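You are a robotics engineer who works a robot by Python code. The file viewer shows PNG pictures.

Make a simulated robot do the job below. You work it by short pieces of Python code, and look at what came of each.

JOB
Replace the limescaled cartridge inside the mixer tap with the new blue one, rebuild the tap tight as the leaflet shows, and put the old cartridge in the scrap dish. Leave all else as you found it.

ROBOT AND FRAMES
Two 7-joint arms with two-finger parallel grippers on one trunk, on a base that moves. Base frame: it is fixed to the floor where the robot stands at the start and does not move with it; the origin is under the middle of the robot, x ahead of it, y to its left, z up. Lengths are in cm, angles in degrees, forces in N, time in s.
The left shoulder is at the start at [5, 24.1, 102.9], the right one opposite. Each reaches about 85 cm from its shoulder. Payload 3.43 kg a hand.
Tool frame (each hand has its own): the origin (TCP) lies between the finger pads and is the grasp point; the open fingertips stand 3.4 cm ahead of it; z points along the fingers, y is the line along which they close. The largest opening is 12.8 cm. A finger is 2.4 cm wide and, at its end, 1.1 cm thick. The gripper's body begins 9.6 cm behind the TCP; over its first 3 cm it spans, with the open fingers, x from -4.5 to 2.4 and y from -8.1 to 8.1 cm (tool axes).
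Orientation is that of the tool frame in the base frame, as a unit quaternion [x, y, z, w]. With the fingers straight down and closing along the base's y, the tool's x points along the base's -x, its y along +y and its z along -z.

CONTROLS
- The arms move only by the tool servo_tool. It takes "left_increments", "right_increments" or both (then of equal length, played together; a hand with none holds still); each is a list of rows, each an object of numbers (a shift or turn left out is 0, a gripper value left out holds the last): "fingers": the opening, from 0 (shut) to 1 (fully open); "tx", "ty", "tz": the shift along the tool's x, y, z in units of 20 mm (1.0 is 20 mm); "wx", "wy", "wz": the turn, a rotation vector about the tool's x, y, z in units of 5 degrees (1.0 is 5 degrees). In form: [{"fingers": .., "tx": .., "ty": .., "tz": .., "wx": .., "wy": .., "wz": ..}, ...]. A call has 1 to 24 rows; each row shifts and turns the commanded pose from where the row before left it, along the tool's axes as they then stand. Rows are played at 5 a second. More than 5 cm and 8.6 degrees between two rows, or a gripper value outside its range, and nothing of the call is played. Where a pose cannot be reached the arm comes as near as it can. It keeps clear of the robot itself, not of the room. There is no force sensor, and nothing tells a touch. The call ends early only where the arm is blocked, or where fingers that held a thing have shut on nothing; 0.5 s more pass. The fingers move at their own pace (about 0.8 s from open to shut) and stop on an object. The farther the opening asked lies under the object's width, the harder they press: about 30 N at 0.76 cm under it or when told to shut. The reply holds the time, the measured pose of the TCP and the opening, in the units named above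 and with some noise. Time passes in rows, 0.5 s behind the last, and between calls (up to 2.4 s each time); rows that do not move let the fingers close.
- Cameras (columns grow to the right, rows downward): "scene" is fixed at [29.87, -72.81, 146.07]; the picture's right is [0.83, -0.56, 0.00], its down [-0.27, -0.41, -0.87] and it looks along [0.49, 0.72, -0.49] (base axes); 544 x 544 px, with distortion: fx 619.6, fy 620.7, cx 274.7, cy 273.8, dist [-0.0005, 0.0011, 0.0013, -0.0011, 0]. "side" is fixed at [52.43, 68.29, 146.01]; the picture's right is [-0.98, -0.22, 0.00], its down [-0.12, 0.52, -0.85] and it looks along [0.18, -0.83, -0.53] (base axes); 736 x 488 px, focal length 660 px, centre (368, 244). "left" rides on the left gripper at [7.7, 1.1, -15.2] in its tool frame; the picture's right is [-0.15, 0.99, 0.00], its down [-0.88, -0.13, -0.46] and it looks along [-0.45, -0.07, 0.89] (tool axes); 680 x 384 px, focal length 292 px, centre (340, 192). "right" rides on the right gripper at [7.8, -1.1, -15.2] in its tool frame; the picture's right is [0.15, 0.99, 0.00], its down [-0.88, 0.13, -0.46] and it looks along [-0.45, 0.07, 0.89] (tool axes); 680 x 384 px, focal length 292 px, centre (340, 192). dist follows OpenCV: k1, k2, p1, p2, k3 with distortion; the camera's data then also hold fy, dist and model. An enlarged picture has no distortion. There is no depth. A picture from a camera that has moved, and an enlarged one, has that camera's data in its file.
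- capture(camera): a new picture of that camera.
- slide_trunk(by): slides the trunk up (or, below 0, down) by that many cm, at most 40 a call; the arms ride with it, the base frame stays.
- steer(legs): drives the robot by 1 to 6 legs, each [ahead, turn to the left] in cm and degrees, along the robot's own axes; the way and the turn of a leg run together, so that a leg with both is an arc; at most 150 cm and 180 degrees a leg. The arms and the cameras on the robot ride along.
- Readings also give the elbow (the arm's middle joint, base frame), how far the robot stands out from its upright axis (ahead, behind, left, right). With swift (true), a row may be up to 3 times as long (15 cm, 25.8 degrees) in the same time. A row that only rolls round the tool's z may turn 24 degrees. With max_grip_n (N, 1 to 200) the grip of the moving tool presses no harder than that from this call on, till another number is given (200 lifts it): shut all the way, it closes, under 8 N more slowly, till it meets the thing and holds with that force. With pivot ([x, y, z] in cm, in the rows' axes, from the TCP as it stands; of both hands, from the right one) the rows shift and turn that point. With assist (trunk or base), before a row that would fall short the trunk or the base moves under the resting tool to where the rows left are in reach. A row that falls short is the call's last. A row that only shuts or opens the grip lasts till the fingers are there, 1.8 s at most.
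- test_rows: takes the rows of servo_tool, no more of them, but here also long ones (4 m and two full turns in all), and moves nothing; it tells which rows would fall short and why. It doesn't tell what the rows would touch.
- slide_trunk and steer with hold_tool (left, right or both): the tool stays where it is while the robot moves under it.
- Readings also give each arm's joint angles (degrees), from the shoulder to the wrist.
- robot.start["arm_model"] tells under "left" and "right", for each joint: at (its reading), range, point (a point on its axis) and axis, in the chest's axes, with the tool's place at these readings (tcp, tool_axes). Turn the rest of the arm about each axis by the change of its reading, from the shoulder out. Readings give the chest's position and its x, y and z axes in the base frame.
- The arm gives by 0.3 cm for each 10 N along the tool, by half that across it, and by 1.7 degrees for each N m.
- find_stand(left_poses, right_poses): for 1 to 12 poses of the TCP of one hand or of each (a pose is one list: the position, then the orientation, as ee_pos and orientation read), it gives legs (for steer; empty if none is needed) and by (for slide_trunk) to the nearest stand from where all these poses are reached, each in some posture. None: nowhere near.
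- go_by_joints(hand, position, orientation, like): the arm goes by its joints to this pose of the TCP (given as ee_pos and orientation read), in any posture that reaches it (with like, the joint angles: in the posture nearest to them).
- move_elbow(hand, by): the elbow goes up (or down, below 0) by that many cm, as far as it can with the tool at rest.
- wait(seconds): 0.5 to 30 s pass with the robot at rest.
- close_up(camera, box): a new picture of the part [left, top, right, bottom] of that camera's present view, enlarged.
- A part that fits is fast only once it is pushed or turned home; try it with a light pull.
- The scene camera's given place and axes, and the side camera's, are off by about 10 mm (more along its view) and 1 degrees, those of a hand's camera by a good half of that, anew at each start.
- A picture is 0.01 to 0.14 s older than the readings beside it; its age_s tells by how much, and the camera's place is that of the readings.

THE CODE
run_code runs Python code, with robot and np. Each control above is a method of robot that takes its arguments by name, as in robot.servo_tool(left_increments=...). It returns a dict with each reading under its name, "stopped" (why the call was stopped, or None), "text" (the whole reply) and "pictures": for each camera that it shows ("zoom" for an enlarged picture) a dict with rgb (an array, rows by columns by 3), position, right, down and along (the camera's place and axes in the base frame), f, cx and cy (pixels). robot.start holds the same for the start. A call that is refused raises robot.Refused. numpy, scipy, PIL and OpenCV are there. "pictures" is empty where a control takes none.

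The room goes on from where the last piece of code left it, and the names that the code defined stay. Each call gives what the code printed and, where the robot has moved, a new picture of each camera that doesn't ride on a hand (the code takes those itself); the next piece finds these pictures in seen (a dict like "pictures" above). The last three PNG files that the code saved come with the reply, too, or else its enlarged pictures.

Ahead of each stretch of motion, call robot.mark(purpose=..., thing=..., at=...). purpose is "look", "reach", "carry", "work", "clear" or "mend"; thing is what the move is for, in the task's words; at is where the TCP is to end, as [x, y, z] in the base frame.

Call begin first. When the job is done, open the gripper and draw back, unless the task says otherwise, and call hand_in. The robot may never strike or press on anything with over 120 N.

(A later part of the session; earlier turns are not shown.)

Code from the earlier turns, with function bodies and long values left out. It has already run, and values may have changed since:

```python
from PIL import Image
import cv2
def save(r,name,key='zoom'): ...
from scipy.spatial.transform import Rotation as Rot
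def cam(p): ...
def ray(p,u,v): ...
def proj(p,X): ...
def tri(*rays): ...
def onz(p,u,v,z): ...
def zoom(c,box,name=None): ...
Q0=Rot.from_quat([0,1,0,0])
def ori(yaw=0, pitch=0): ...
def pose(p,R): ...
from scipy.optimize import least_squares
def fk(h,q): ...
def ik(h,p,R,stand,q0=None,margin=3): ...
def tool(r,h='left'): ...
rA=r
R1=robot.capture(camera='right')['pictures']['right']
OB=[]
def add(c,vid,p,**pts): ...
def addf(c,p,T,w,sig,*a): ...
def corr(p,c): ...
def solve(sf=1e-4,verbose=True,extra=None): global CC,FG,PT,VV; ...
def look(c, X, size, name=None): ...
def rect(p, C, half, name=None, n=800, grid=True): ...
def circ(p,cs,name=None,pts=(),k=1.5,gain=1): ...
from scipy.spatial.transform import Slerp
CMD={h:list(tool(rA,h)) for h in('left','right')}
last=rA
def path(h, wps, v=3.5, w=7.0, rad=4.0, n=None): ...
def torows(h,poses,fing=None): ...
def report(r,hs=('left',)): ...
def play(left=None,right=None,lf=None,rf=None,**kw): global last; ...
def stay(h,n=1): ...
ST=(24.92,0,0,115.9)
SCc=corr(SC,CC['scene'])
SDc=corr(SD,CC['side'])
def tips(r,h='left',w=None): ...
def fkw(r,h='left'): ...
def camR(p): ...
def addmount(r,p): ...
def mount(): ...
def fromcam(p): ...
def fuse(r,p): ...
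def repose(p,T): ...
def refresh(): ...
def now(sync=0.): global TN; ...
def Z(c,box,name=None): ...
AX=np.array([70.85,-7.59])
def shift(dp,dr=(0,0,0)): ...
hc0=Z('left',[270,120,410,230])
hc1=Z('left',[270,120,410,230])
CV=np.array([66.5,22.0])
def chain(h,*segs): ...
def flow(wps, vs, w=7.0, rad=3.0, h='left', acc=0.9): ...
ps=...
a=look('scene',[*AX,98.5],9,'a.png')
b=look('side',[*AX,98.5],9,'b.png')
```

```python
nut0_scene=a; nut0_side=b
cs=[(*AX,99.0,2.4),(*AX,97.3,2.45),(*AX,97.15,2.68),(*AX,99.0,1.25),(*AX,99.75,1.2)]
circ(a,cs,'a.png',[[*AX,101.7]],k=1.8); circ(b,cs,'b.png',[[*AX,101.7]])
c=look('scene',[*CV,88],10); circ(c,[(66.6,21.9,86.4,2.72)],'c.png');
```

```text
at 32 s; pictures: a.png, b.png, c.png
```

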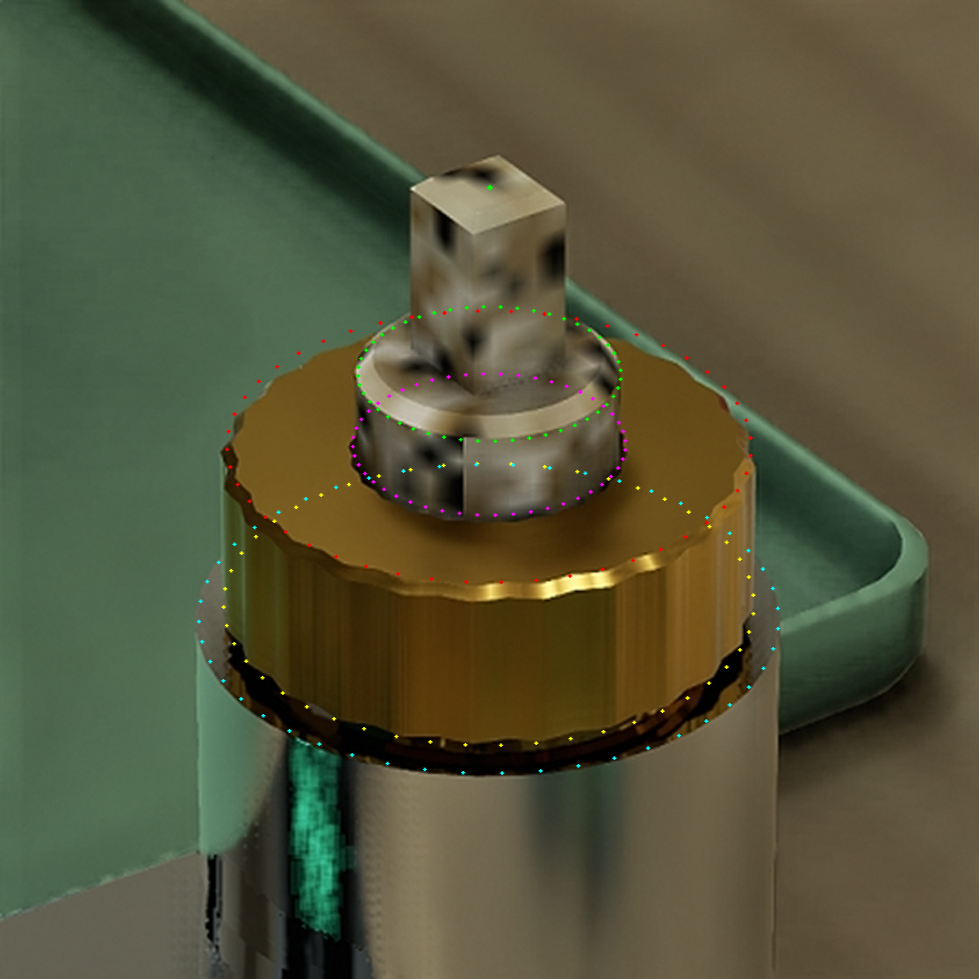

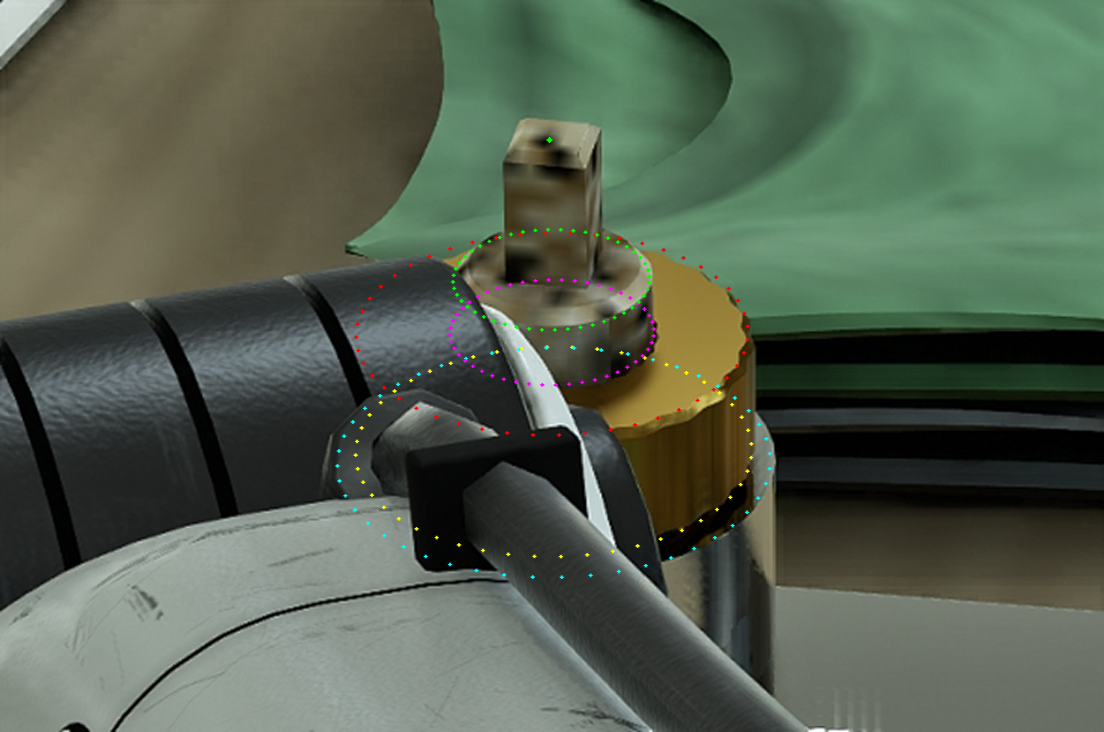

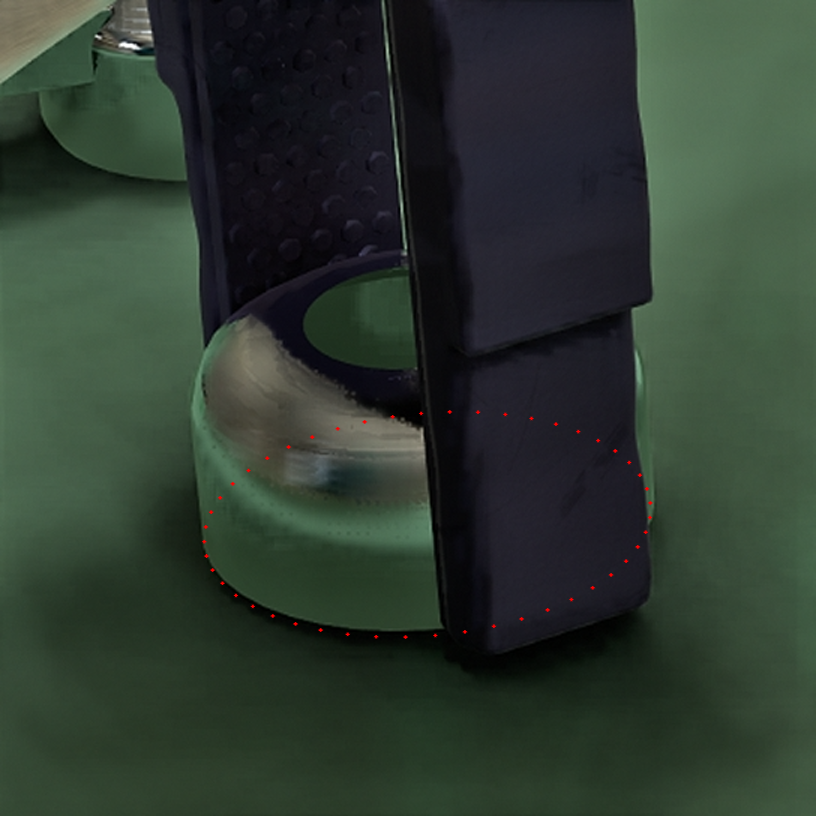

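```python
robot.mark(purpose='clear',thing='chrome cover of the tap',at=[*CV,95])
play(left=stay('left'),lf={0:7.0}); T_cvrel=now(); hc3=Z('left',[270,120,410,230])
robot.mark(purpose='reach',thing='brass nut',at=[*AX,100.85])
ps=flow([([*CV,97],ori(-30)),([68,11,106],ori(-85)),([*AX,108],ori(-155))],[3,3.5,3.5],w=8.2)
print(robot.test_rows(left_increments=torows('left',ps)[:24])['text'])
assert len(ps)<=24
play(left=ps); now()
hn0=Z('left',[285,90,390,180],'a.png')
ps=flow([([*AX,100.85],ori(-222))],[2],w=8.2)
print(robot.test_rows(left_increments=torows('left',ps))['text'])
```

```text
left at [66.67 21.9  90.13] off [ 0.17 -0.1  -0.02] rot off [-0.11 -0.   -0.04] w 6.99 q [108.8, 48.4, -117.2, 113.3, 96.7, -73.4, 62.8] chest z 116.0 stopped None
fused [66.6 21.9 90.2] vs down [-0.09  0.06  1.97] off [ 0.1  -0.1   0.05] [-0.09  0.06 -0.13]
rows 23
every row is in reach
left at [ 70.96  -7.64 108.05] off [ 0.11 -0.05  0.05] rot off [0.22 0.05 0.18] w 6.99 q [111.1, -5.5, -90.0, 62.0, 109.6, -98.1, -86.0] chest z 115.98 stopped None
fused [ 70.93  -7.73 108.09] vs down [  -0.04    0.29 -154.77] off [ 0.08 -0.14  0.09] [0.2  0.08 0.23]
rows 11
every row is in reach
at 37 s; pictures: scene, side, a.png
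```

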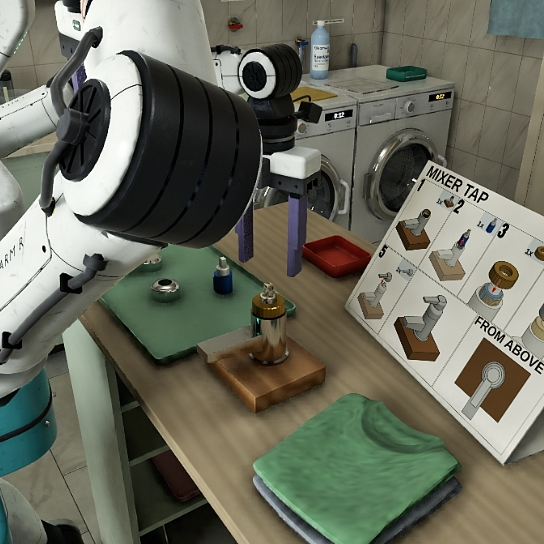

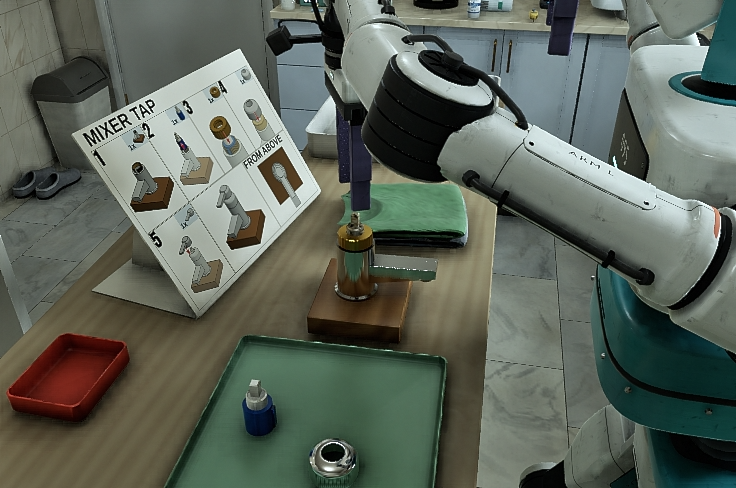

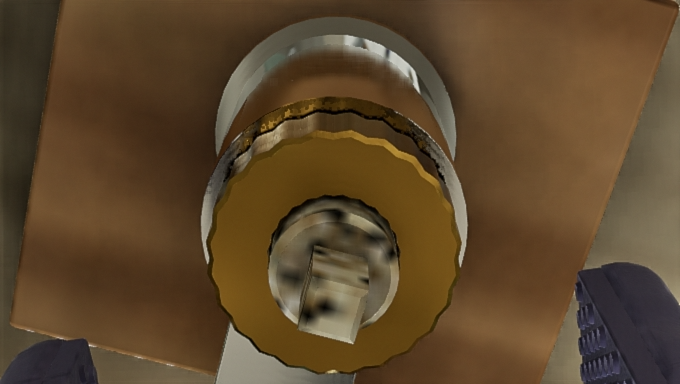

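```python
cs=[(*AX,98.93,2.42),(*AX,97.15,2.68),(*AX,99.75,1.2)]
circ(hn0,cs,'a.png',[[*AX,101.7]],k=1.8)
def topview(p,C,half,name=None,n=800,gain=1):
    s=np.linspace(-half,half,n); A,B=np.meshgrid(s,s)   # up=+x, left=+y
    X=np.array(C,float)+np.stack([-B,-A,0*A],-1); uv=proj(p,X.reshape(-1,3)).reshape(n,n,2).astype('float32')
    im=cv2.remap(p['rgb'],uv[...,0],uv[...,1],cv2.INTER_CUBIC)
    if gain!=1: im=(255*(im/255.)**(1/gain)).astype('uint8')
    if name: Image.fromarray(im).save(name)
    return im
topview(hn0,[*AX,98.9],3,'b.png'); nut0_side=look('side',[*AX,98.5],9,'c.png')
```

```text
at 37 s; pictures: a.png, b.png, c.png
```

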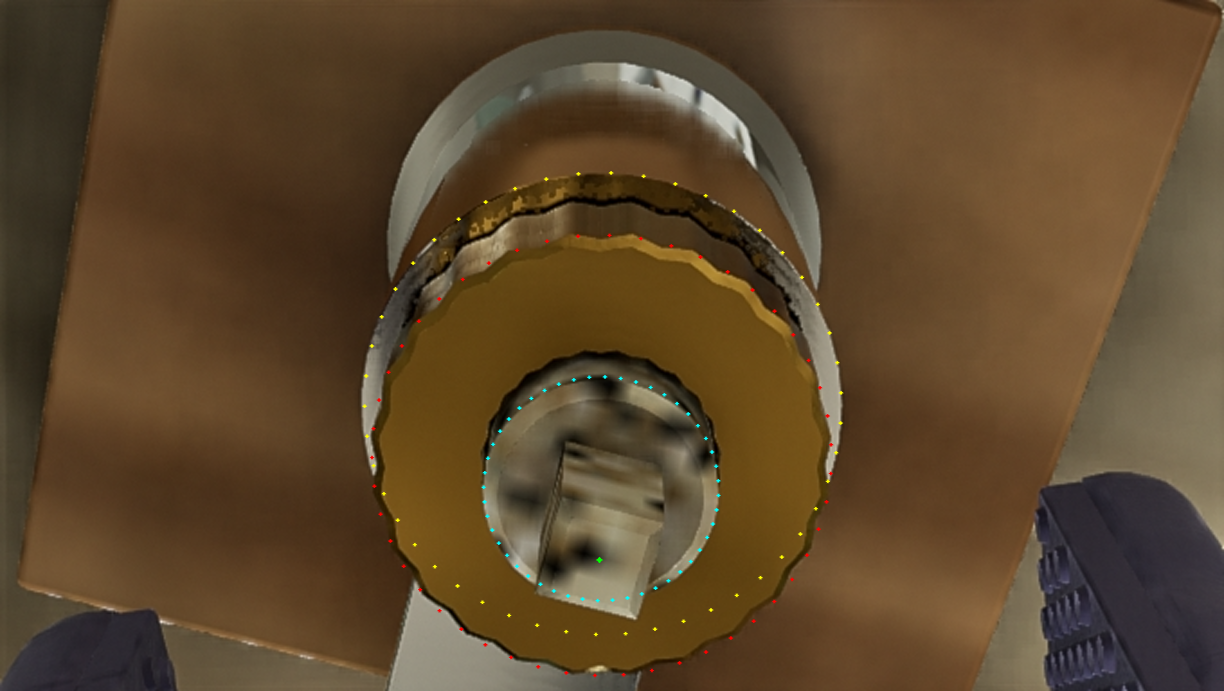

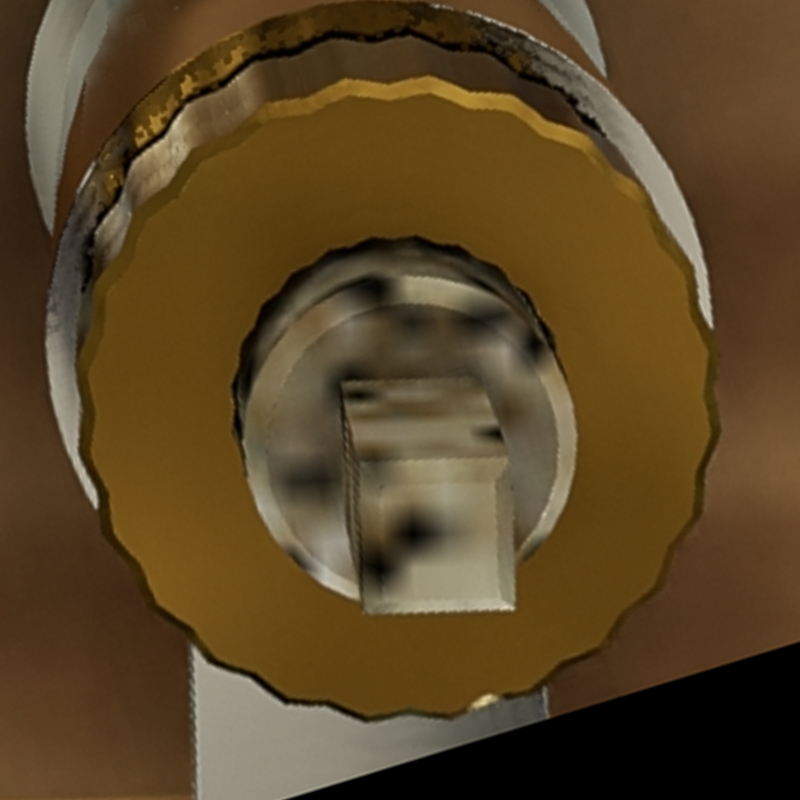

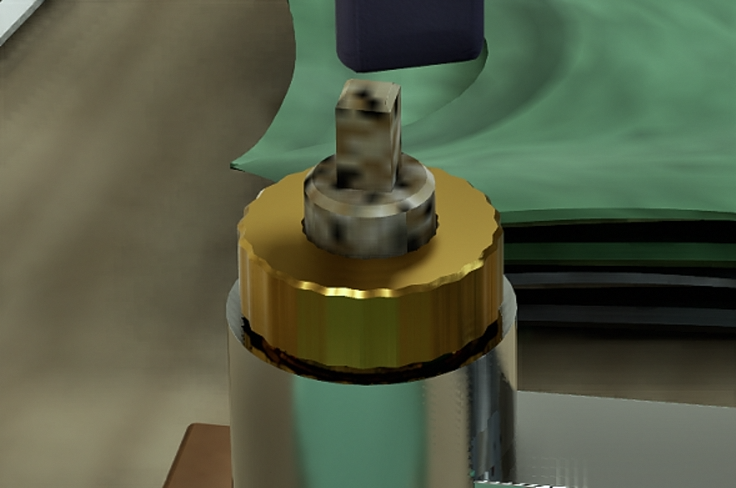

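```python
shift([0.04,-0.07,0.05])
ps=flow([([*AX,100.87],ori(-222))],[2],w=8.2)
play(left=ps+[ps[-1]]*2,lf={len(ps)+1:0}); T_n0=now(); hn1=Z('left',[280,125,400,225]); b0=look('side',[*AX,98.5],9)
robot.mark(purpose='work',thing='brass nut',at=[*AX,100.9])
def turn(y0,y1,z0,z1,step):
    n=int(np.ceil(abs(y1-y0)/step))+1; wt=np.ones(n); wt[0]=wt[-1]=.5; s=np.cumsum(wt)/wt.sum()
    return [(np.r_[CMD['left'][0][:2],z0+(z1-z0)*t],ori(y0+(y1-y0)*t)) for t in s]
play(left=stay('left')+turn(-222,-184.5,100.87,100.87,7.5)); now(); hn2=Z('left',[280,125,400,225])
Image.fromarray(np.vstack([hn1['rgb'],hn2['rgb']])).save('a.png'); b1=look('side',[*AX,98.5],9); Image.fromarray(np.vstack([b0['rgb'],b1['rgb']])).save('b.png'); Z('scene',[185,260,335,420],'c.png');
```

```text
rows 11
left at [ 70.65  -7.53 100.82] off [-0.2   0.06 -0.05] rot off [ 0.04  0.11 -0.2 ] w 4.83 q [101.5, -3.2, -89.3, 69.0, 101.0, -94.1, -149.6] chest z 115.78 stopped None
fused [ 70.66  -7.59 100.9 ] vs down [  0.22   0.21 137.83] off [-0.19 -0.    0.03] [-0.09  0.22 -0.17]
left at [ 70.65  -7.52 100.84] off [-0.2   0.07 -0.03] rot off [-0.22  0.12  0.03] w 4.83 q [102.5, -3.1, -90.9, 69.3, 102.5, -92.8, -112.0] chest z 115.9 stopped None
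fused [ 70.73  -7.58 100.88] vs down [  0.22   0.28 175.53] off [-0.12  0.01  0.01] [-0.18  0.15  0.03]
at 43 s; pictures: scene, side, a.png, b.png, c.png
```

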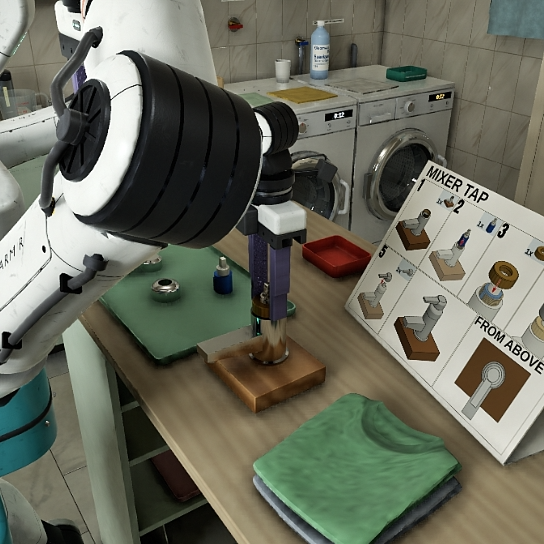

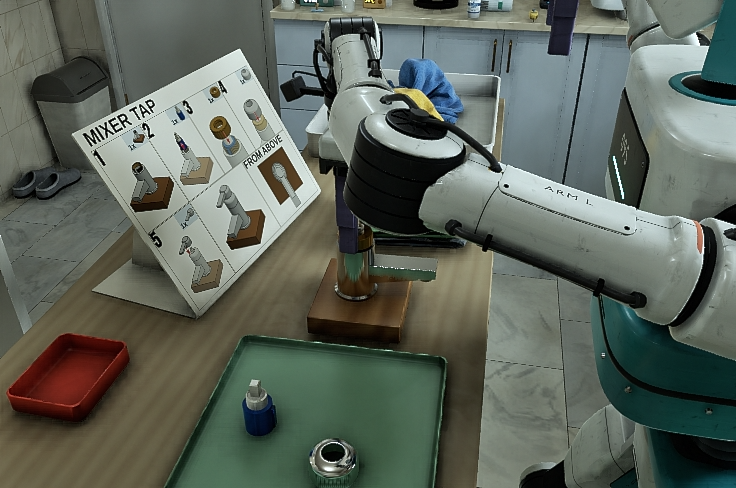

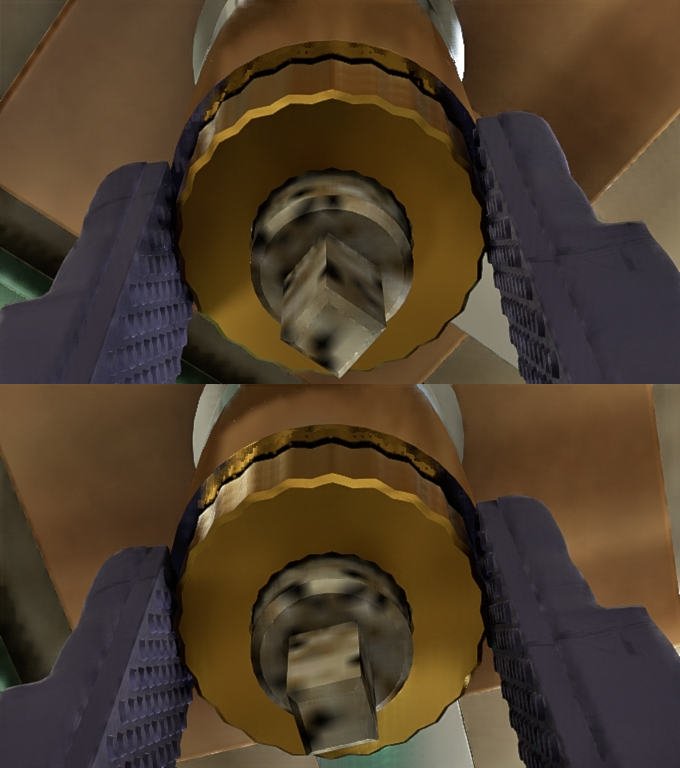

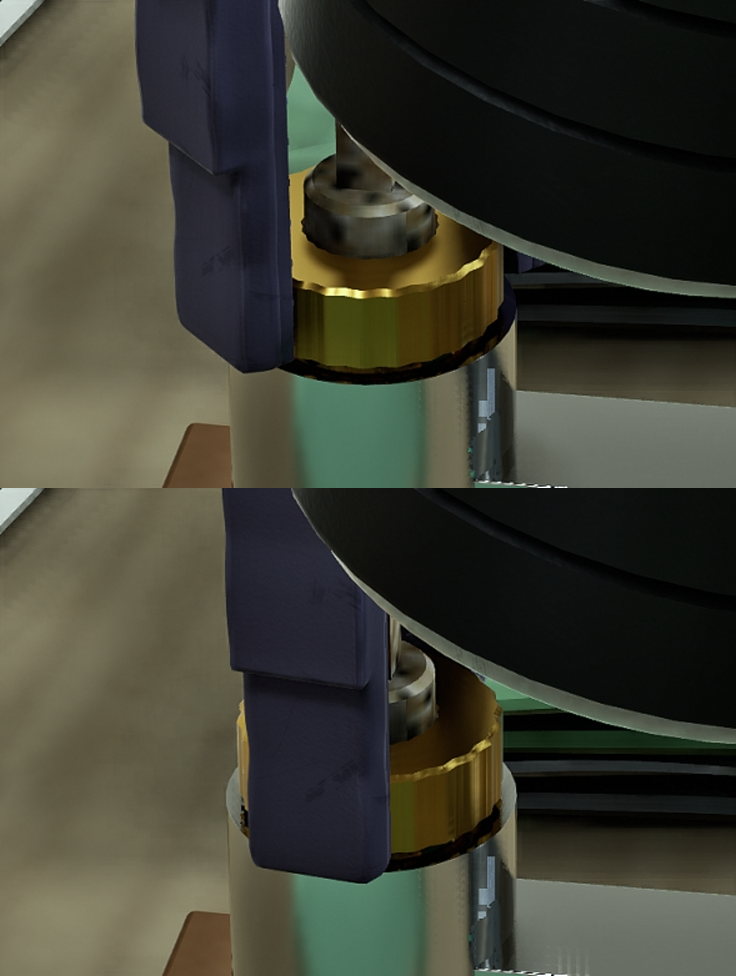

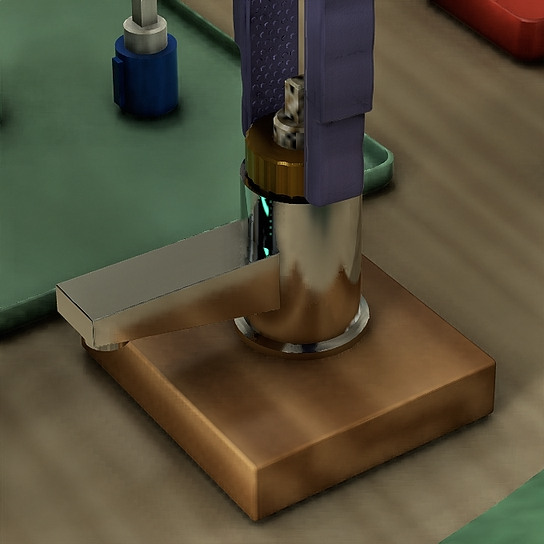

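```python
def spin(y0,y1,z1=None,step=16.):
    p0=CMD['left'][0]; z1=p0[2] if z1 is None else z1
    sg=np.sign(y1-y0); n=int(np.ceil((abs(y1-y0)-16)/step)); ys=np.r_[np.linspace(y0+8*sg,y1-8*sg,n+1),y1]
    return [(np.r_[AX,(p0[2]+z1)/2 if i<=n else z1],ori(y)) for i,y in enumerate(ys)]
shift([-0.08,0,0])
play(left=spin(-184.5,92,101.05)); now(); hn3=Z('left',[280,125,400,225],'a.png')
b1=look('side',[*AX,98.5],9); a1=look('scene',[*AX,98.5],9)
Image.fromarray(np.vstack([nut0_side['rgb'],b1['rgb']])).save('b.png'); Image.fromarray(np.hstack([nut0_scene['rgb'],a1['rgb']])).save('c.png')
```

```text
left at [ 70.87  -7.49 101.04] off [ 0.02  0.1  -0.01] rot off [-0.16 -0.   -0.06] w 4.83 q [120.5, -7.6, -117.0, 69.2, 130.7, -75.7, 155.9] chest z 116.02 stopped None
fused [ 70.85  -7.56 101.03] vs down [-0.14  0.2  91.92] off [ 0.    0.03 -0.02] [-0.21  0.03 -0.08]
at 47 s; pictures: scene, side, a.png, b.png, c.png
```

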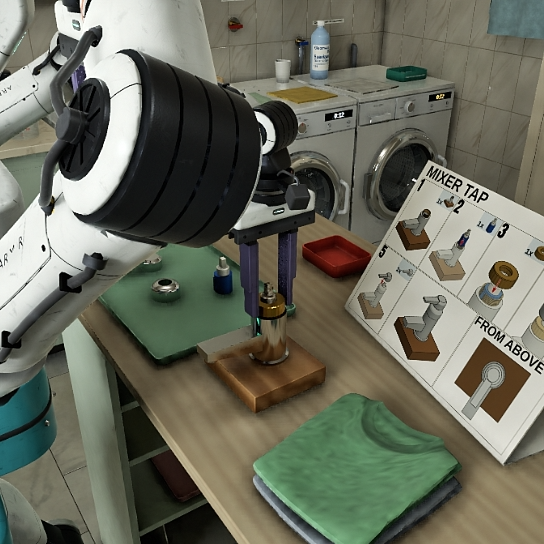

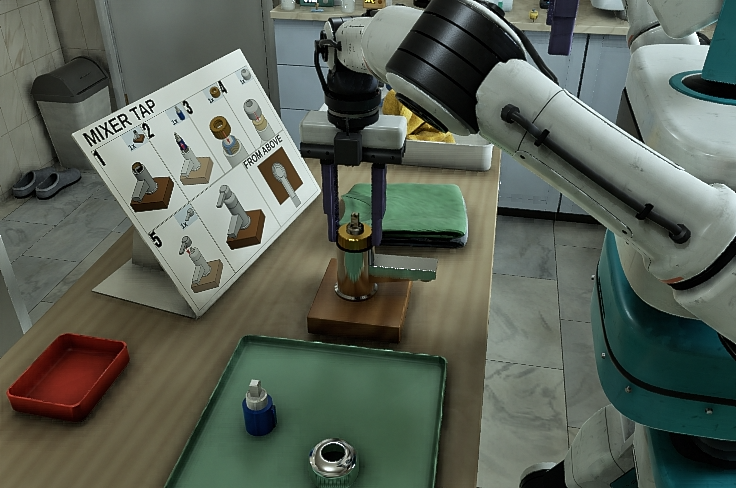

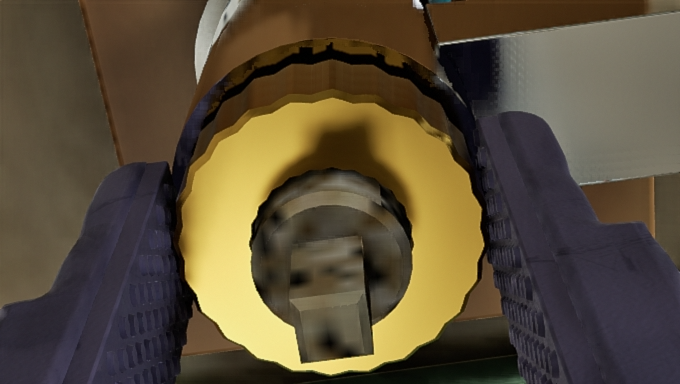

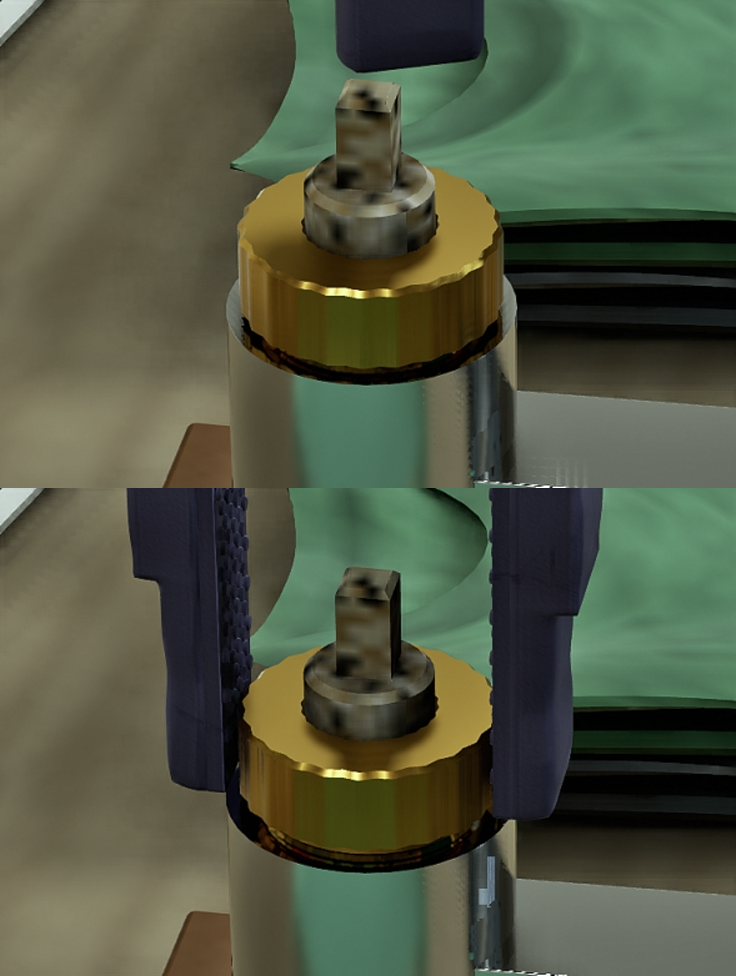

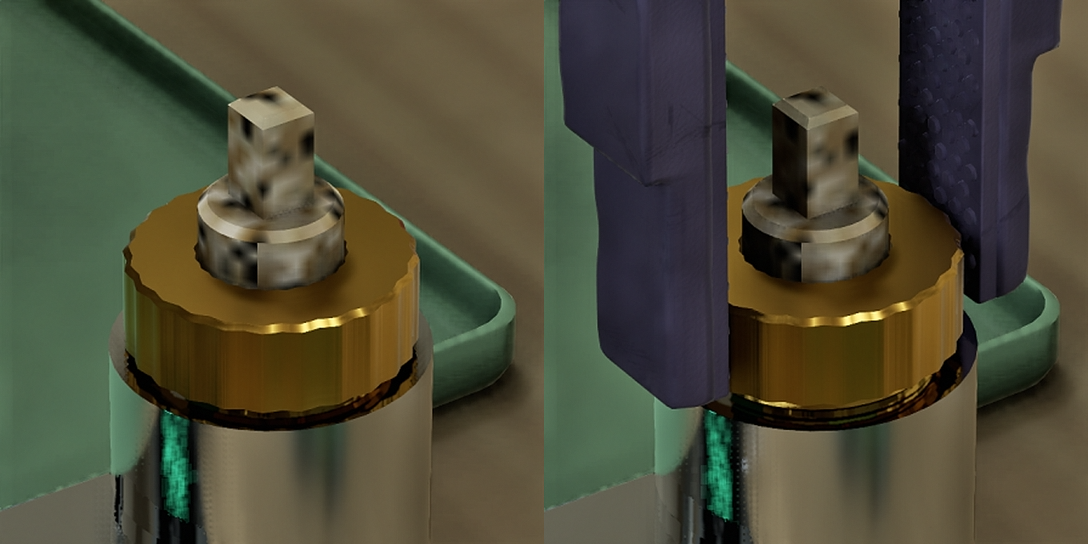

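```python
play(left=flow([([*AX,101.35],None)],[.2])); now(); a2=look('scene',[*AX,98.5],9)
Image.fromarray(np.hstack([a1['rgb'],a2['rgb']])).save('c.png')
```

```text
rows 2
left at [ 70.88  -7.49 101.04] off [ 0.03  0.1  -0.31] rot off [-0.16 -0.    0.11] w 4.83 q [120.6, -7.6, -117.0, 69.3, 130.8, -75.8, 156.1] chest z 116.01 stopped None
fused [ 70.84  -7.56 101.04] vs down [-0.07  0.19 92.07] off [-0.01  0.03 -0.31] [-0.17  0.08  0.07]
at 48 s; pictures: scene, side, c.png
```

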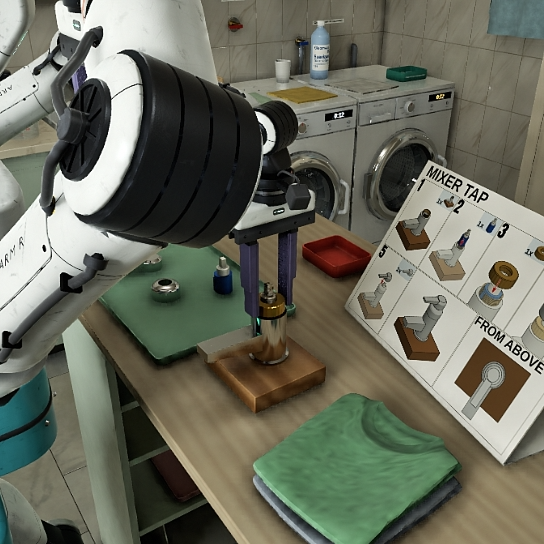

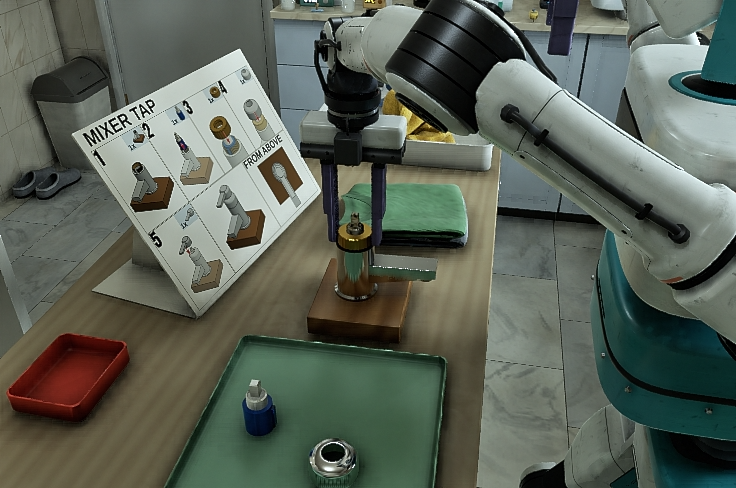

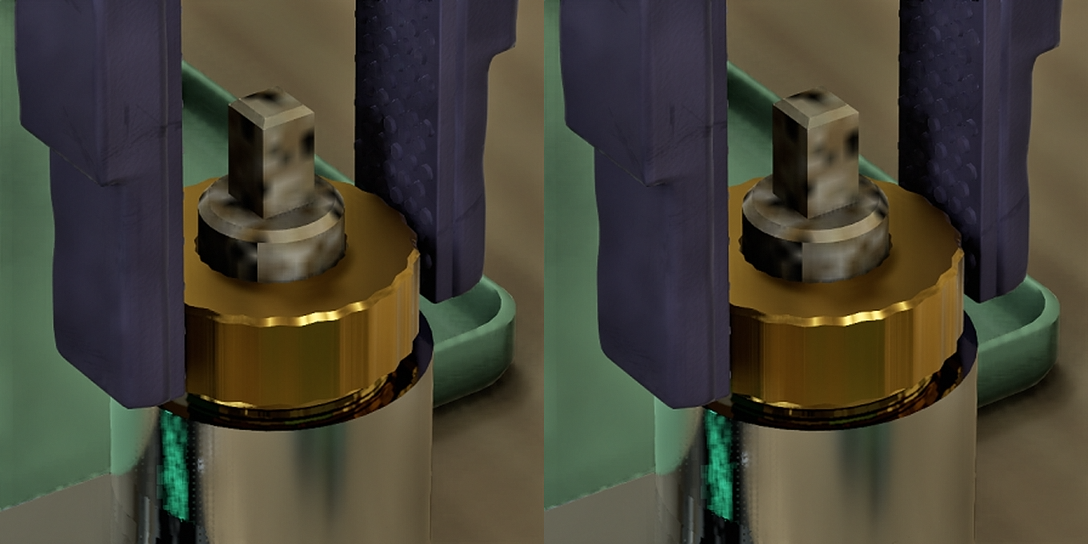

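```python
TOT=314
ps=[(np.r_[AX,101.05],ori(92))]+spin(92,-223,101.0,step=22)
play(left=ps[:1]+ps+[ps[-1]]*2,lf={1:6.6,len(ps)+2:0}); T_n1=now(); hn4=Z('left',[280,125,400,225])
play(left=spin(-223,92,101.42,step=18)); TOT+=315; now(); hn5=Z('left',[280,125,400,225]); a3=look('scene',[*AX,98.5],9)
Image.fromarray(np.vstack([hn4['rgb'],hn5['rgb']])).save('a.png'); Image.fromarray(np.hstack([a2['rgb'],a3['rgb']])).save('c.png')
```

```text
left at [ 70.89  -7.59 101.  ] off [0.04 0.   0.  ] rot off [-0.13  0.3  -0.33] w 4.69 q [101.0, -3.3, -88.7, 68.7, 100.3, -94.4, -150.8] chest z 116.05 stopped None
fused [ 70.89  -7.63 101.03] vs down [  0.23   0.31 136.73] off [ 0.04 -0.04  0.03] [-0.16  0.25 -0.27]
left at [ 71.01  -7.47 101.23] off [ 0.16  0.12 -0.19] rot off [-0.24 -0.09  0.11] w 4.69 q [120.8, -7.6, -117.1, 68.8, 131.0, -76.0, 155.8] chest z 115.85 stopped None
fused [ 71.04  -7.48 101.18] vs down [-0.21  0.18 92.22] off [ 0.19  0.11 -0.24] [-0.25 -0.02  0.22]
at 57 s; pictures: scene, side, a.png, c.png
```

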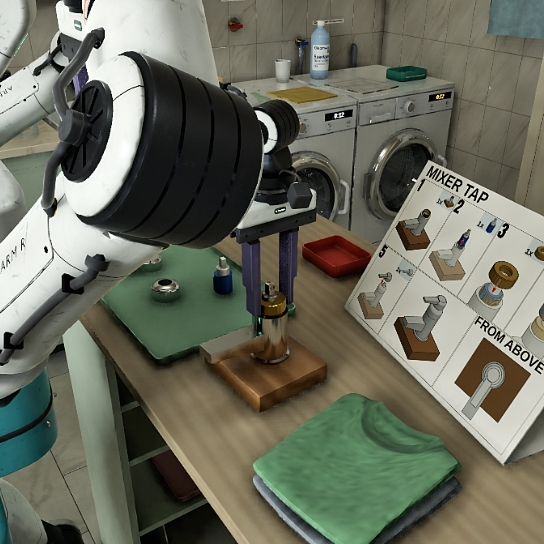

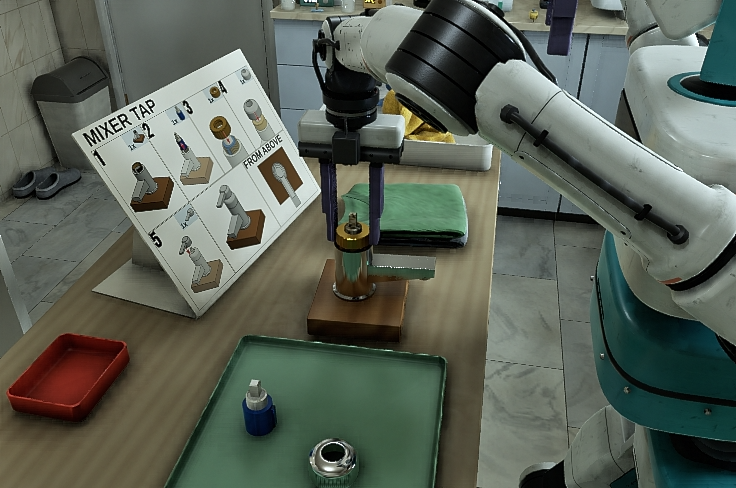

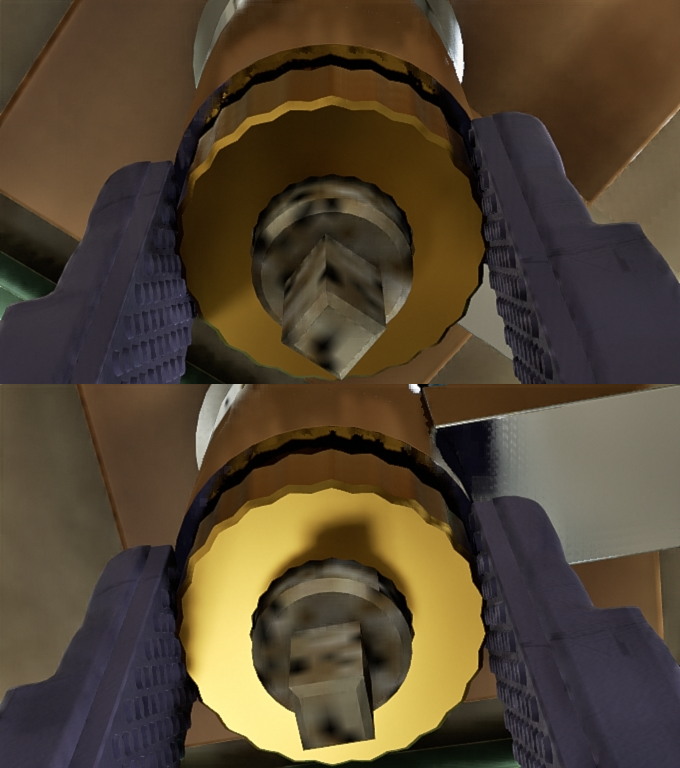

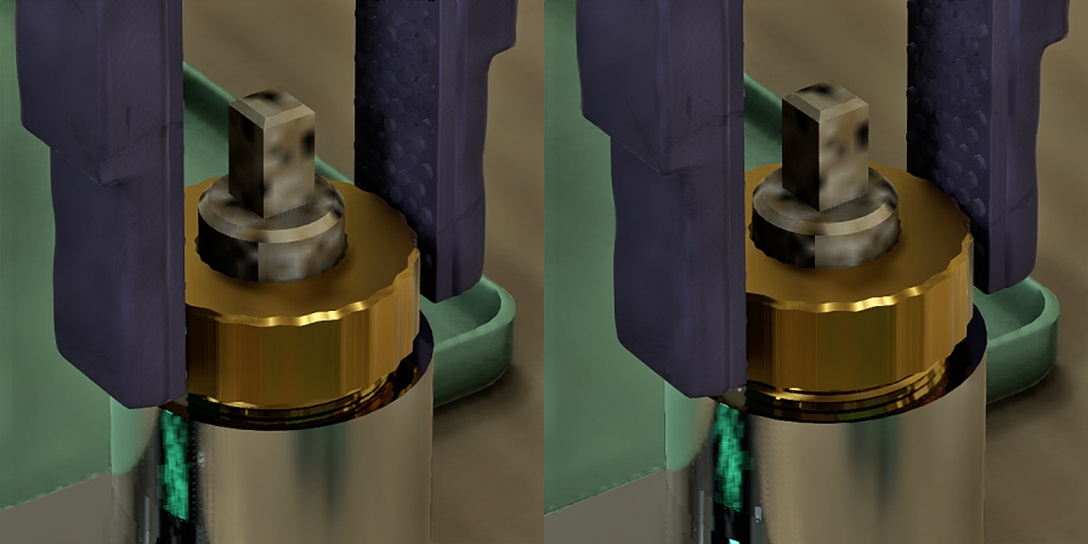

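```python
t1=Z('scene',[185,260,335,420],'a.png'); t2=Z('side',[290,190,450,350],'b.png')
CMD['right']=list(tool(last,'right'))
for pt in (25,30,35,40):
    R=ori(4,pt); tcp=np.array([62.8,-8.0,93.0])-R.apply([0,0,3.4])
    q,e,el=ik('right',tcp,R,ST,last['right_joint angles']); print(pt,tcp,q.round(0),round(e,2),el)
    ps=flow([(tcp-R.apply([0,0,9]),R),(tcp,R)],[3.5,2],h='right')
    print(robot.test_rows(right_increments=torows('right',ps))['text'])
```

```text
25 [61.37 -8.1  96.08] [ 114.   28. -108.  136. -104.   77.  -74.] 0.0 [ 55.99 -37.   126.82]
rows 16
every row is in reach
30 [61.1  -8.12 95.94] [ 112.   27. -108.  140. -112.   80.  -68.] 0.0 [ 56.54 -36.47 126.08]
rows 16
right hand would fall short: row 7, 8, 9, 10, 11, 12, 13, 14, 15, 16 (row 7: the arm would meet the robot's body; short by 1.2 cm and 1.0 degrees; another posture of the arm reaches the last pose; with assist the robot looks for a place from which the rows are in reach)
35 [60.85 -8.14 95.79] [ 113.   23. -110.  141. -116.   82.  -62.] 0.92 [ 57.07 -34.6  126.75]
rows 16
right hand would fall short: row 7, 8, 9, 10, 11, 12, 13, 14, 15, 16 (row 7: the arm would meet the robot's body; short by 2.1 cm and 3.0 degrees; another posture of the arm reaches the last pose; with assist the robot looks for a place from which the rows are in reach)
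40 [60.62 -8.15 95.6 ] [ 115.   18. -114.  141. -121.   83.  -55.] 2.08 [ 57.56 -31.8  127.81]
rows 16
right hand would fall short: row 7, 8, 9, 10, 11, 12, 13, 14, 15, 16 (row 7: the arm would meet the robot's body; short by 3.0 cm and 4.0 degrees; the last pose is in reach with the trunk moved by 5.0 cm; with assist the robot looks for a place from which the rows are in reach)
at 57 s; pictures: scene, side, a.png, b.png
```

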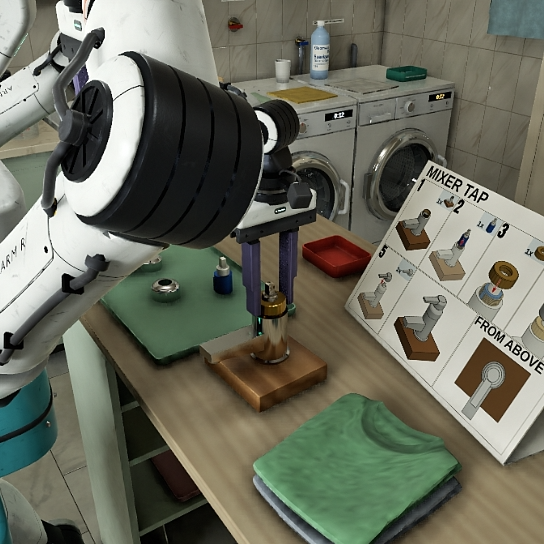

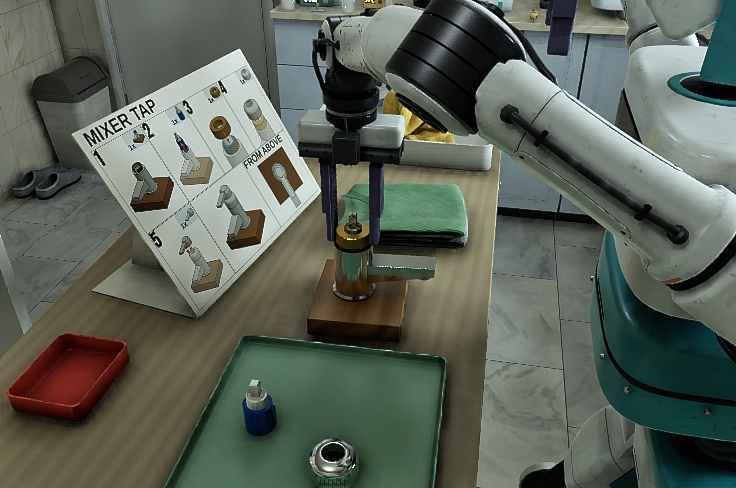

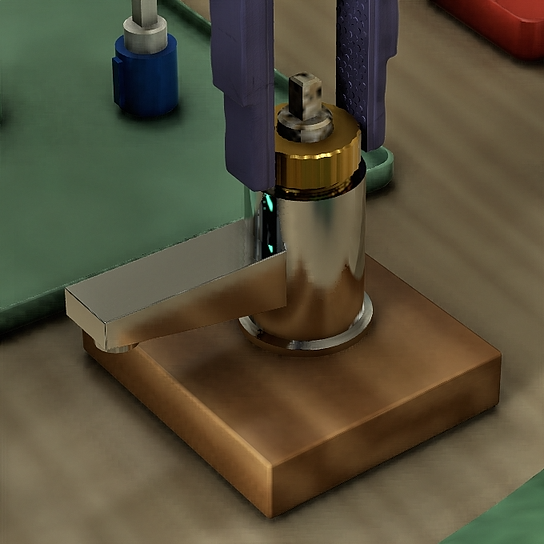

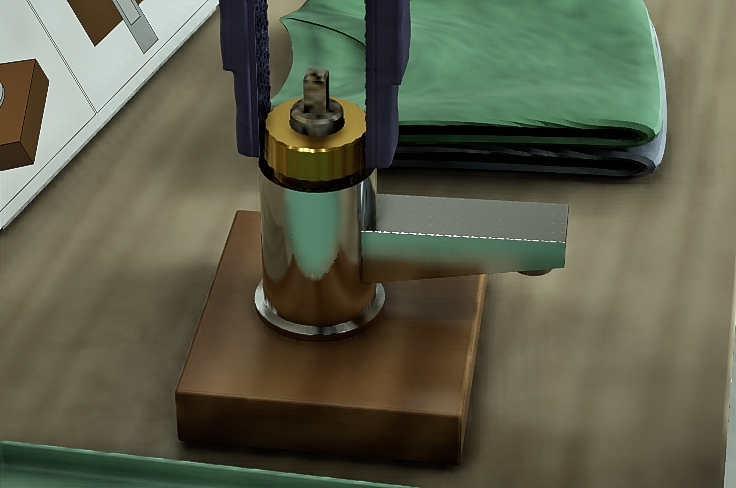

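```python
AX0=np.array([70.85,-7.59]); YAW0=2.1
def tapfit(obs):
    # obs: (cam, pic, name, u, v); compared with the first picks in the same camera
    def f(x):
        r=[]
        for c,p,n,u,v in obs:
            o=[o for o in OB if o[0]==c and o[3]==n][0]; X0=onz(corr(o[2],CC[c]),o[4],o[5],PT[n][2])
            X=Rot.from_euler('z',x[2],degrees=True).apply(X0-np.r_[AX0,0])+np.r_[AX0+x[:2],0]
            r+=list(proj(p,X)-[u,v])
        return r
    s=least_squares(f,[0,0,0]); print('moved',s.x,'res',s.fun.round(1)); return AX0+s.x[:2],YAW0+s.x[2]
AXn,YAWn=tapfit([('scene',t1,n,u,v) for n,u,v in [('A',271,466),('D',501,353),('spR',105,322),('spL',65,287)]]+[('side',t2,n,u,v) for n,u,v in [('B',463,414),('C',175,391),('D',237,211),('spR',568,204),('spL',564,241)]])
print(AXn,YAWn)
for yw,pt,c in ((60,35,[67,-13,89.05]),(70,35,[68,-13,89.05]),(80,30,[71,-13,89.05]),(50,30,[67,-13,89.05])):
    R=ori(yw,pt); tcp=np.array(c)-R.apply([1.2,0,3.4])
    q,e,el=ik('right',tcp,R,ST,last['right_joint angles']); print(yw,pt,tcp,q.round(0),round(e,2),el)
    ps=flow([(tcp+[-3,-4,9],R),(tcp,R)],[3.5,2],h='right')
    print(robot.test_rows(right_increments=torows('right',ps))['text'])
print('shirt',tri(ray(SCc,355,394),ray(SDc,342,203)))
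```

```text
moved [0.27 0.1  2.5 ] res [ 0.2  0.5 -0.3  0.7  0.4 -0.   0.3  1.  -2.3  0.7  1.4  0.5 -0.7  0.4
  0.2  0.5  0.9  0.4]
[71.12 -7.49] 4.59552634694526
60 35 [ 66.52 -13.84  92.52] [ 128.   52. -144.  129.  -93.   25. -169.] 0.33 [ 46.62 -47.86 126.95]
rows 19
right hand would fall short: row 12 (row 12: joint 7 at its end (1 is at the shoulder); short by 1.5 cm and 5.0 degrees; another posture of the arm reaches the last pose; with assist the robot looks for a place from which the rows are in reach)
70 35 [ 67.67 -13.91  92.52] [ 126.   48. -144.  128.  -98.   22. -169.] 3.89 [ 48.26 -46.42 127.36]
rows 20
right hand would fall short: row 11, 12, 13, 14, 15, 16, 17, 18, 19 (row 11: joint 7 at its end (1 is at the shoulder); short by 0.6 cm and 1.0 degrees; another posture of the arm reaches the last pose; with assist the robot looks for a place from which the rows are in reach)
80 30 [ 70.89 -13.65  92.59] [ 126.   39. -144.  124. -100.   21. -169.] 7.87 [ 51.11 -42.59 129.12]
rows 21
right hand would fall short: row 12, 13, 14, 15, 16, 17, 18, 19, 20 (row 12: joint 6, 7 at its end (1 is at the shoulder); short by 1.7 cm and 4.0 degrees; another posture of the arm reaches the last pose; with assist the robot looks for a place from which the rows are in reach)
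50 30 [ 66.58 -13.51  92.59] [ 107.   58. -116.  130. -104.   48. -153.] 0.0 [ 47.51 -49.32 120.44]
rows 18
every row is in reach
shirt (array([ 75.61, -24.63,  92.62]), [1.803252216537635, 1.8032522165376066])
at 57 s; pictures: scene, side
```

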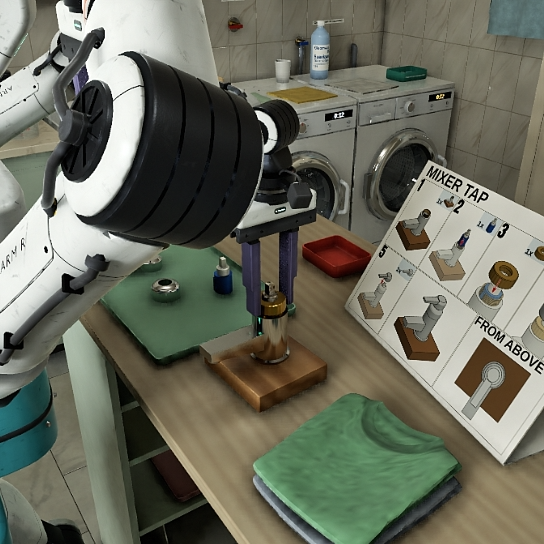

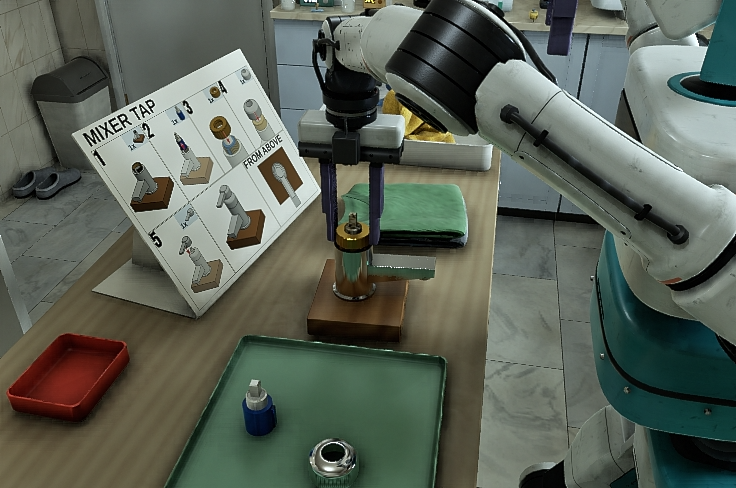

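```python
AX,YAW=AXn,YAWn
Tr=tool(rA,'right'); R1c=corr(R1,CC['right'])
def rpose(lean,pt,roll,c):
    R=Rot.from_euler('z',lean,degrees=True)*Rot.from_euler('y',-pt,degrees=True)*Rot.from_euler('z',roll,degrees=True)*Q0
    cs=np.array([[sx*1.1,sy*1.0,3.4] for sx in(1,-1) for sy in(1,-1)]); w=R.apply(cs); k=np.argmin(w[:,2])
    return np.array(c)-w[k],R
for lean,pt,roll in((55,33,-20),(60,35,-45),(65,35,-60),(70,35,-70),(70,40,-70)):
    tcp,R=rpose(lean,pt,roll,[67.2,-13.2,89.05])
    B=np.array([[x,y,z] for x in(-4.5,2.4) for y in(-6.3,6.3) for z in(-9.6,-16)]+[[x,y,z] for x in(-4,4) for y in(-4,4) for z in(-20,-28)]); W=tcp+R.apply(B)
    rr=np.linalg.norm(W[:,:2]-AX,axis=1); cl=rr-np.where(W[:,2]>109,10,5.8)
    loc=R.inv().apply(np.array([[*AX,97],[*AX,103]])-tcp); uv=proj(R1c,Tr[0]+Tr[1].apply(loc))
    q,e,el=ik('right',tcp,R,ST,last['right_joint angles']); print(lean,pt,roll,tcp,q.round(0),round(e,2),el,'clear',cl.min().round(1),'minz',W[:,2].min().round(1),'cam',tcp+R.apply([9.5,-1.1,-15.2]),uv.round().tolist())
    ps=flow([(tcp+[-5,-6,12],R),(tcp+[0,0,3],R),(tcp,R)],[3.5,3,1],h='right')
    print(robot.test_rows(right_increments=torows('right',ps))['text'])
```

```text
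55 33 -20 [ 66.34 -13.45  92.65] [ 105.   61. -115.  130. -102.   45. -142.] 0.0 [ 46.26 -50.29 119.52] clear 2.0 minz 98.3 cam [ 55.3  -25.35 100.33] [[355.0, 292.0], [368.0, 390.0]]
rows 19
every row is in reach
60 35 -45 [ 66.89 -13.87  92.69] [ 104.   63. -115.  128.  -95.   42. -130.] 0.0 [ 45.42 -50.85 119.04] clear 0.7 minz 97.0 cam [ 54.32 -23.77 100.84] [[404.0, 274.0], [449.0, 365.0]]
rows 19
every row is in reach
65 35 -60 [ 67.28 -14.11  92.65] [ 105.   63. -115.  124.  -87.   41. -126.] 0.0 [ 45.53 -50.78 119.12] clear 0.5 minz 96.7 cam [ 54.66 -23.   101.83] [[429.0, 260.0], [493.0, 345.0]]
rows 19
every row is in reach
70 35 -70 [ 67.55 -14.26  92.59] [ 105.   62. -115.  121.  -80.   42. -127.] 0.0 [ 45.81 -50.61 119.16] clear 0.7 minz 96.6 cam [ 55.33 -22.82 102.58] [[442.0, 251.0], [519.0, 330.0]]
rows 19
every row is in reach
70 40 -70 [ 67.45 -14.54  92.5 ] [ 103.   65. -116.  122.  -77.   37. -134.] 0.0 [ 44.25 -51.57 118.36] clear 2.5 minz 95.5 cam [ 54.95 -23.88 101.39] [[441.0, 244.0], [516.0, 316.0]]
rows 19
every row is in reach
at 57 s; pictures: scene, side
```

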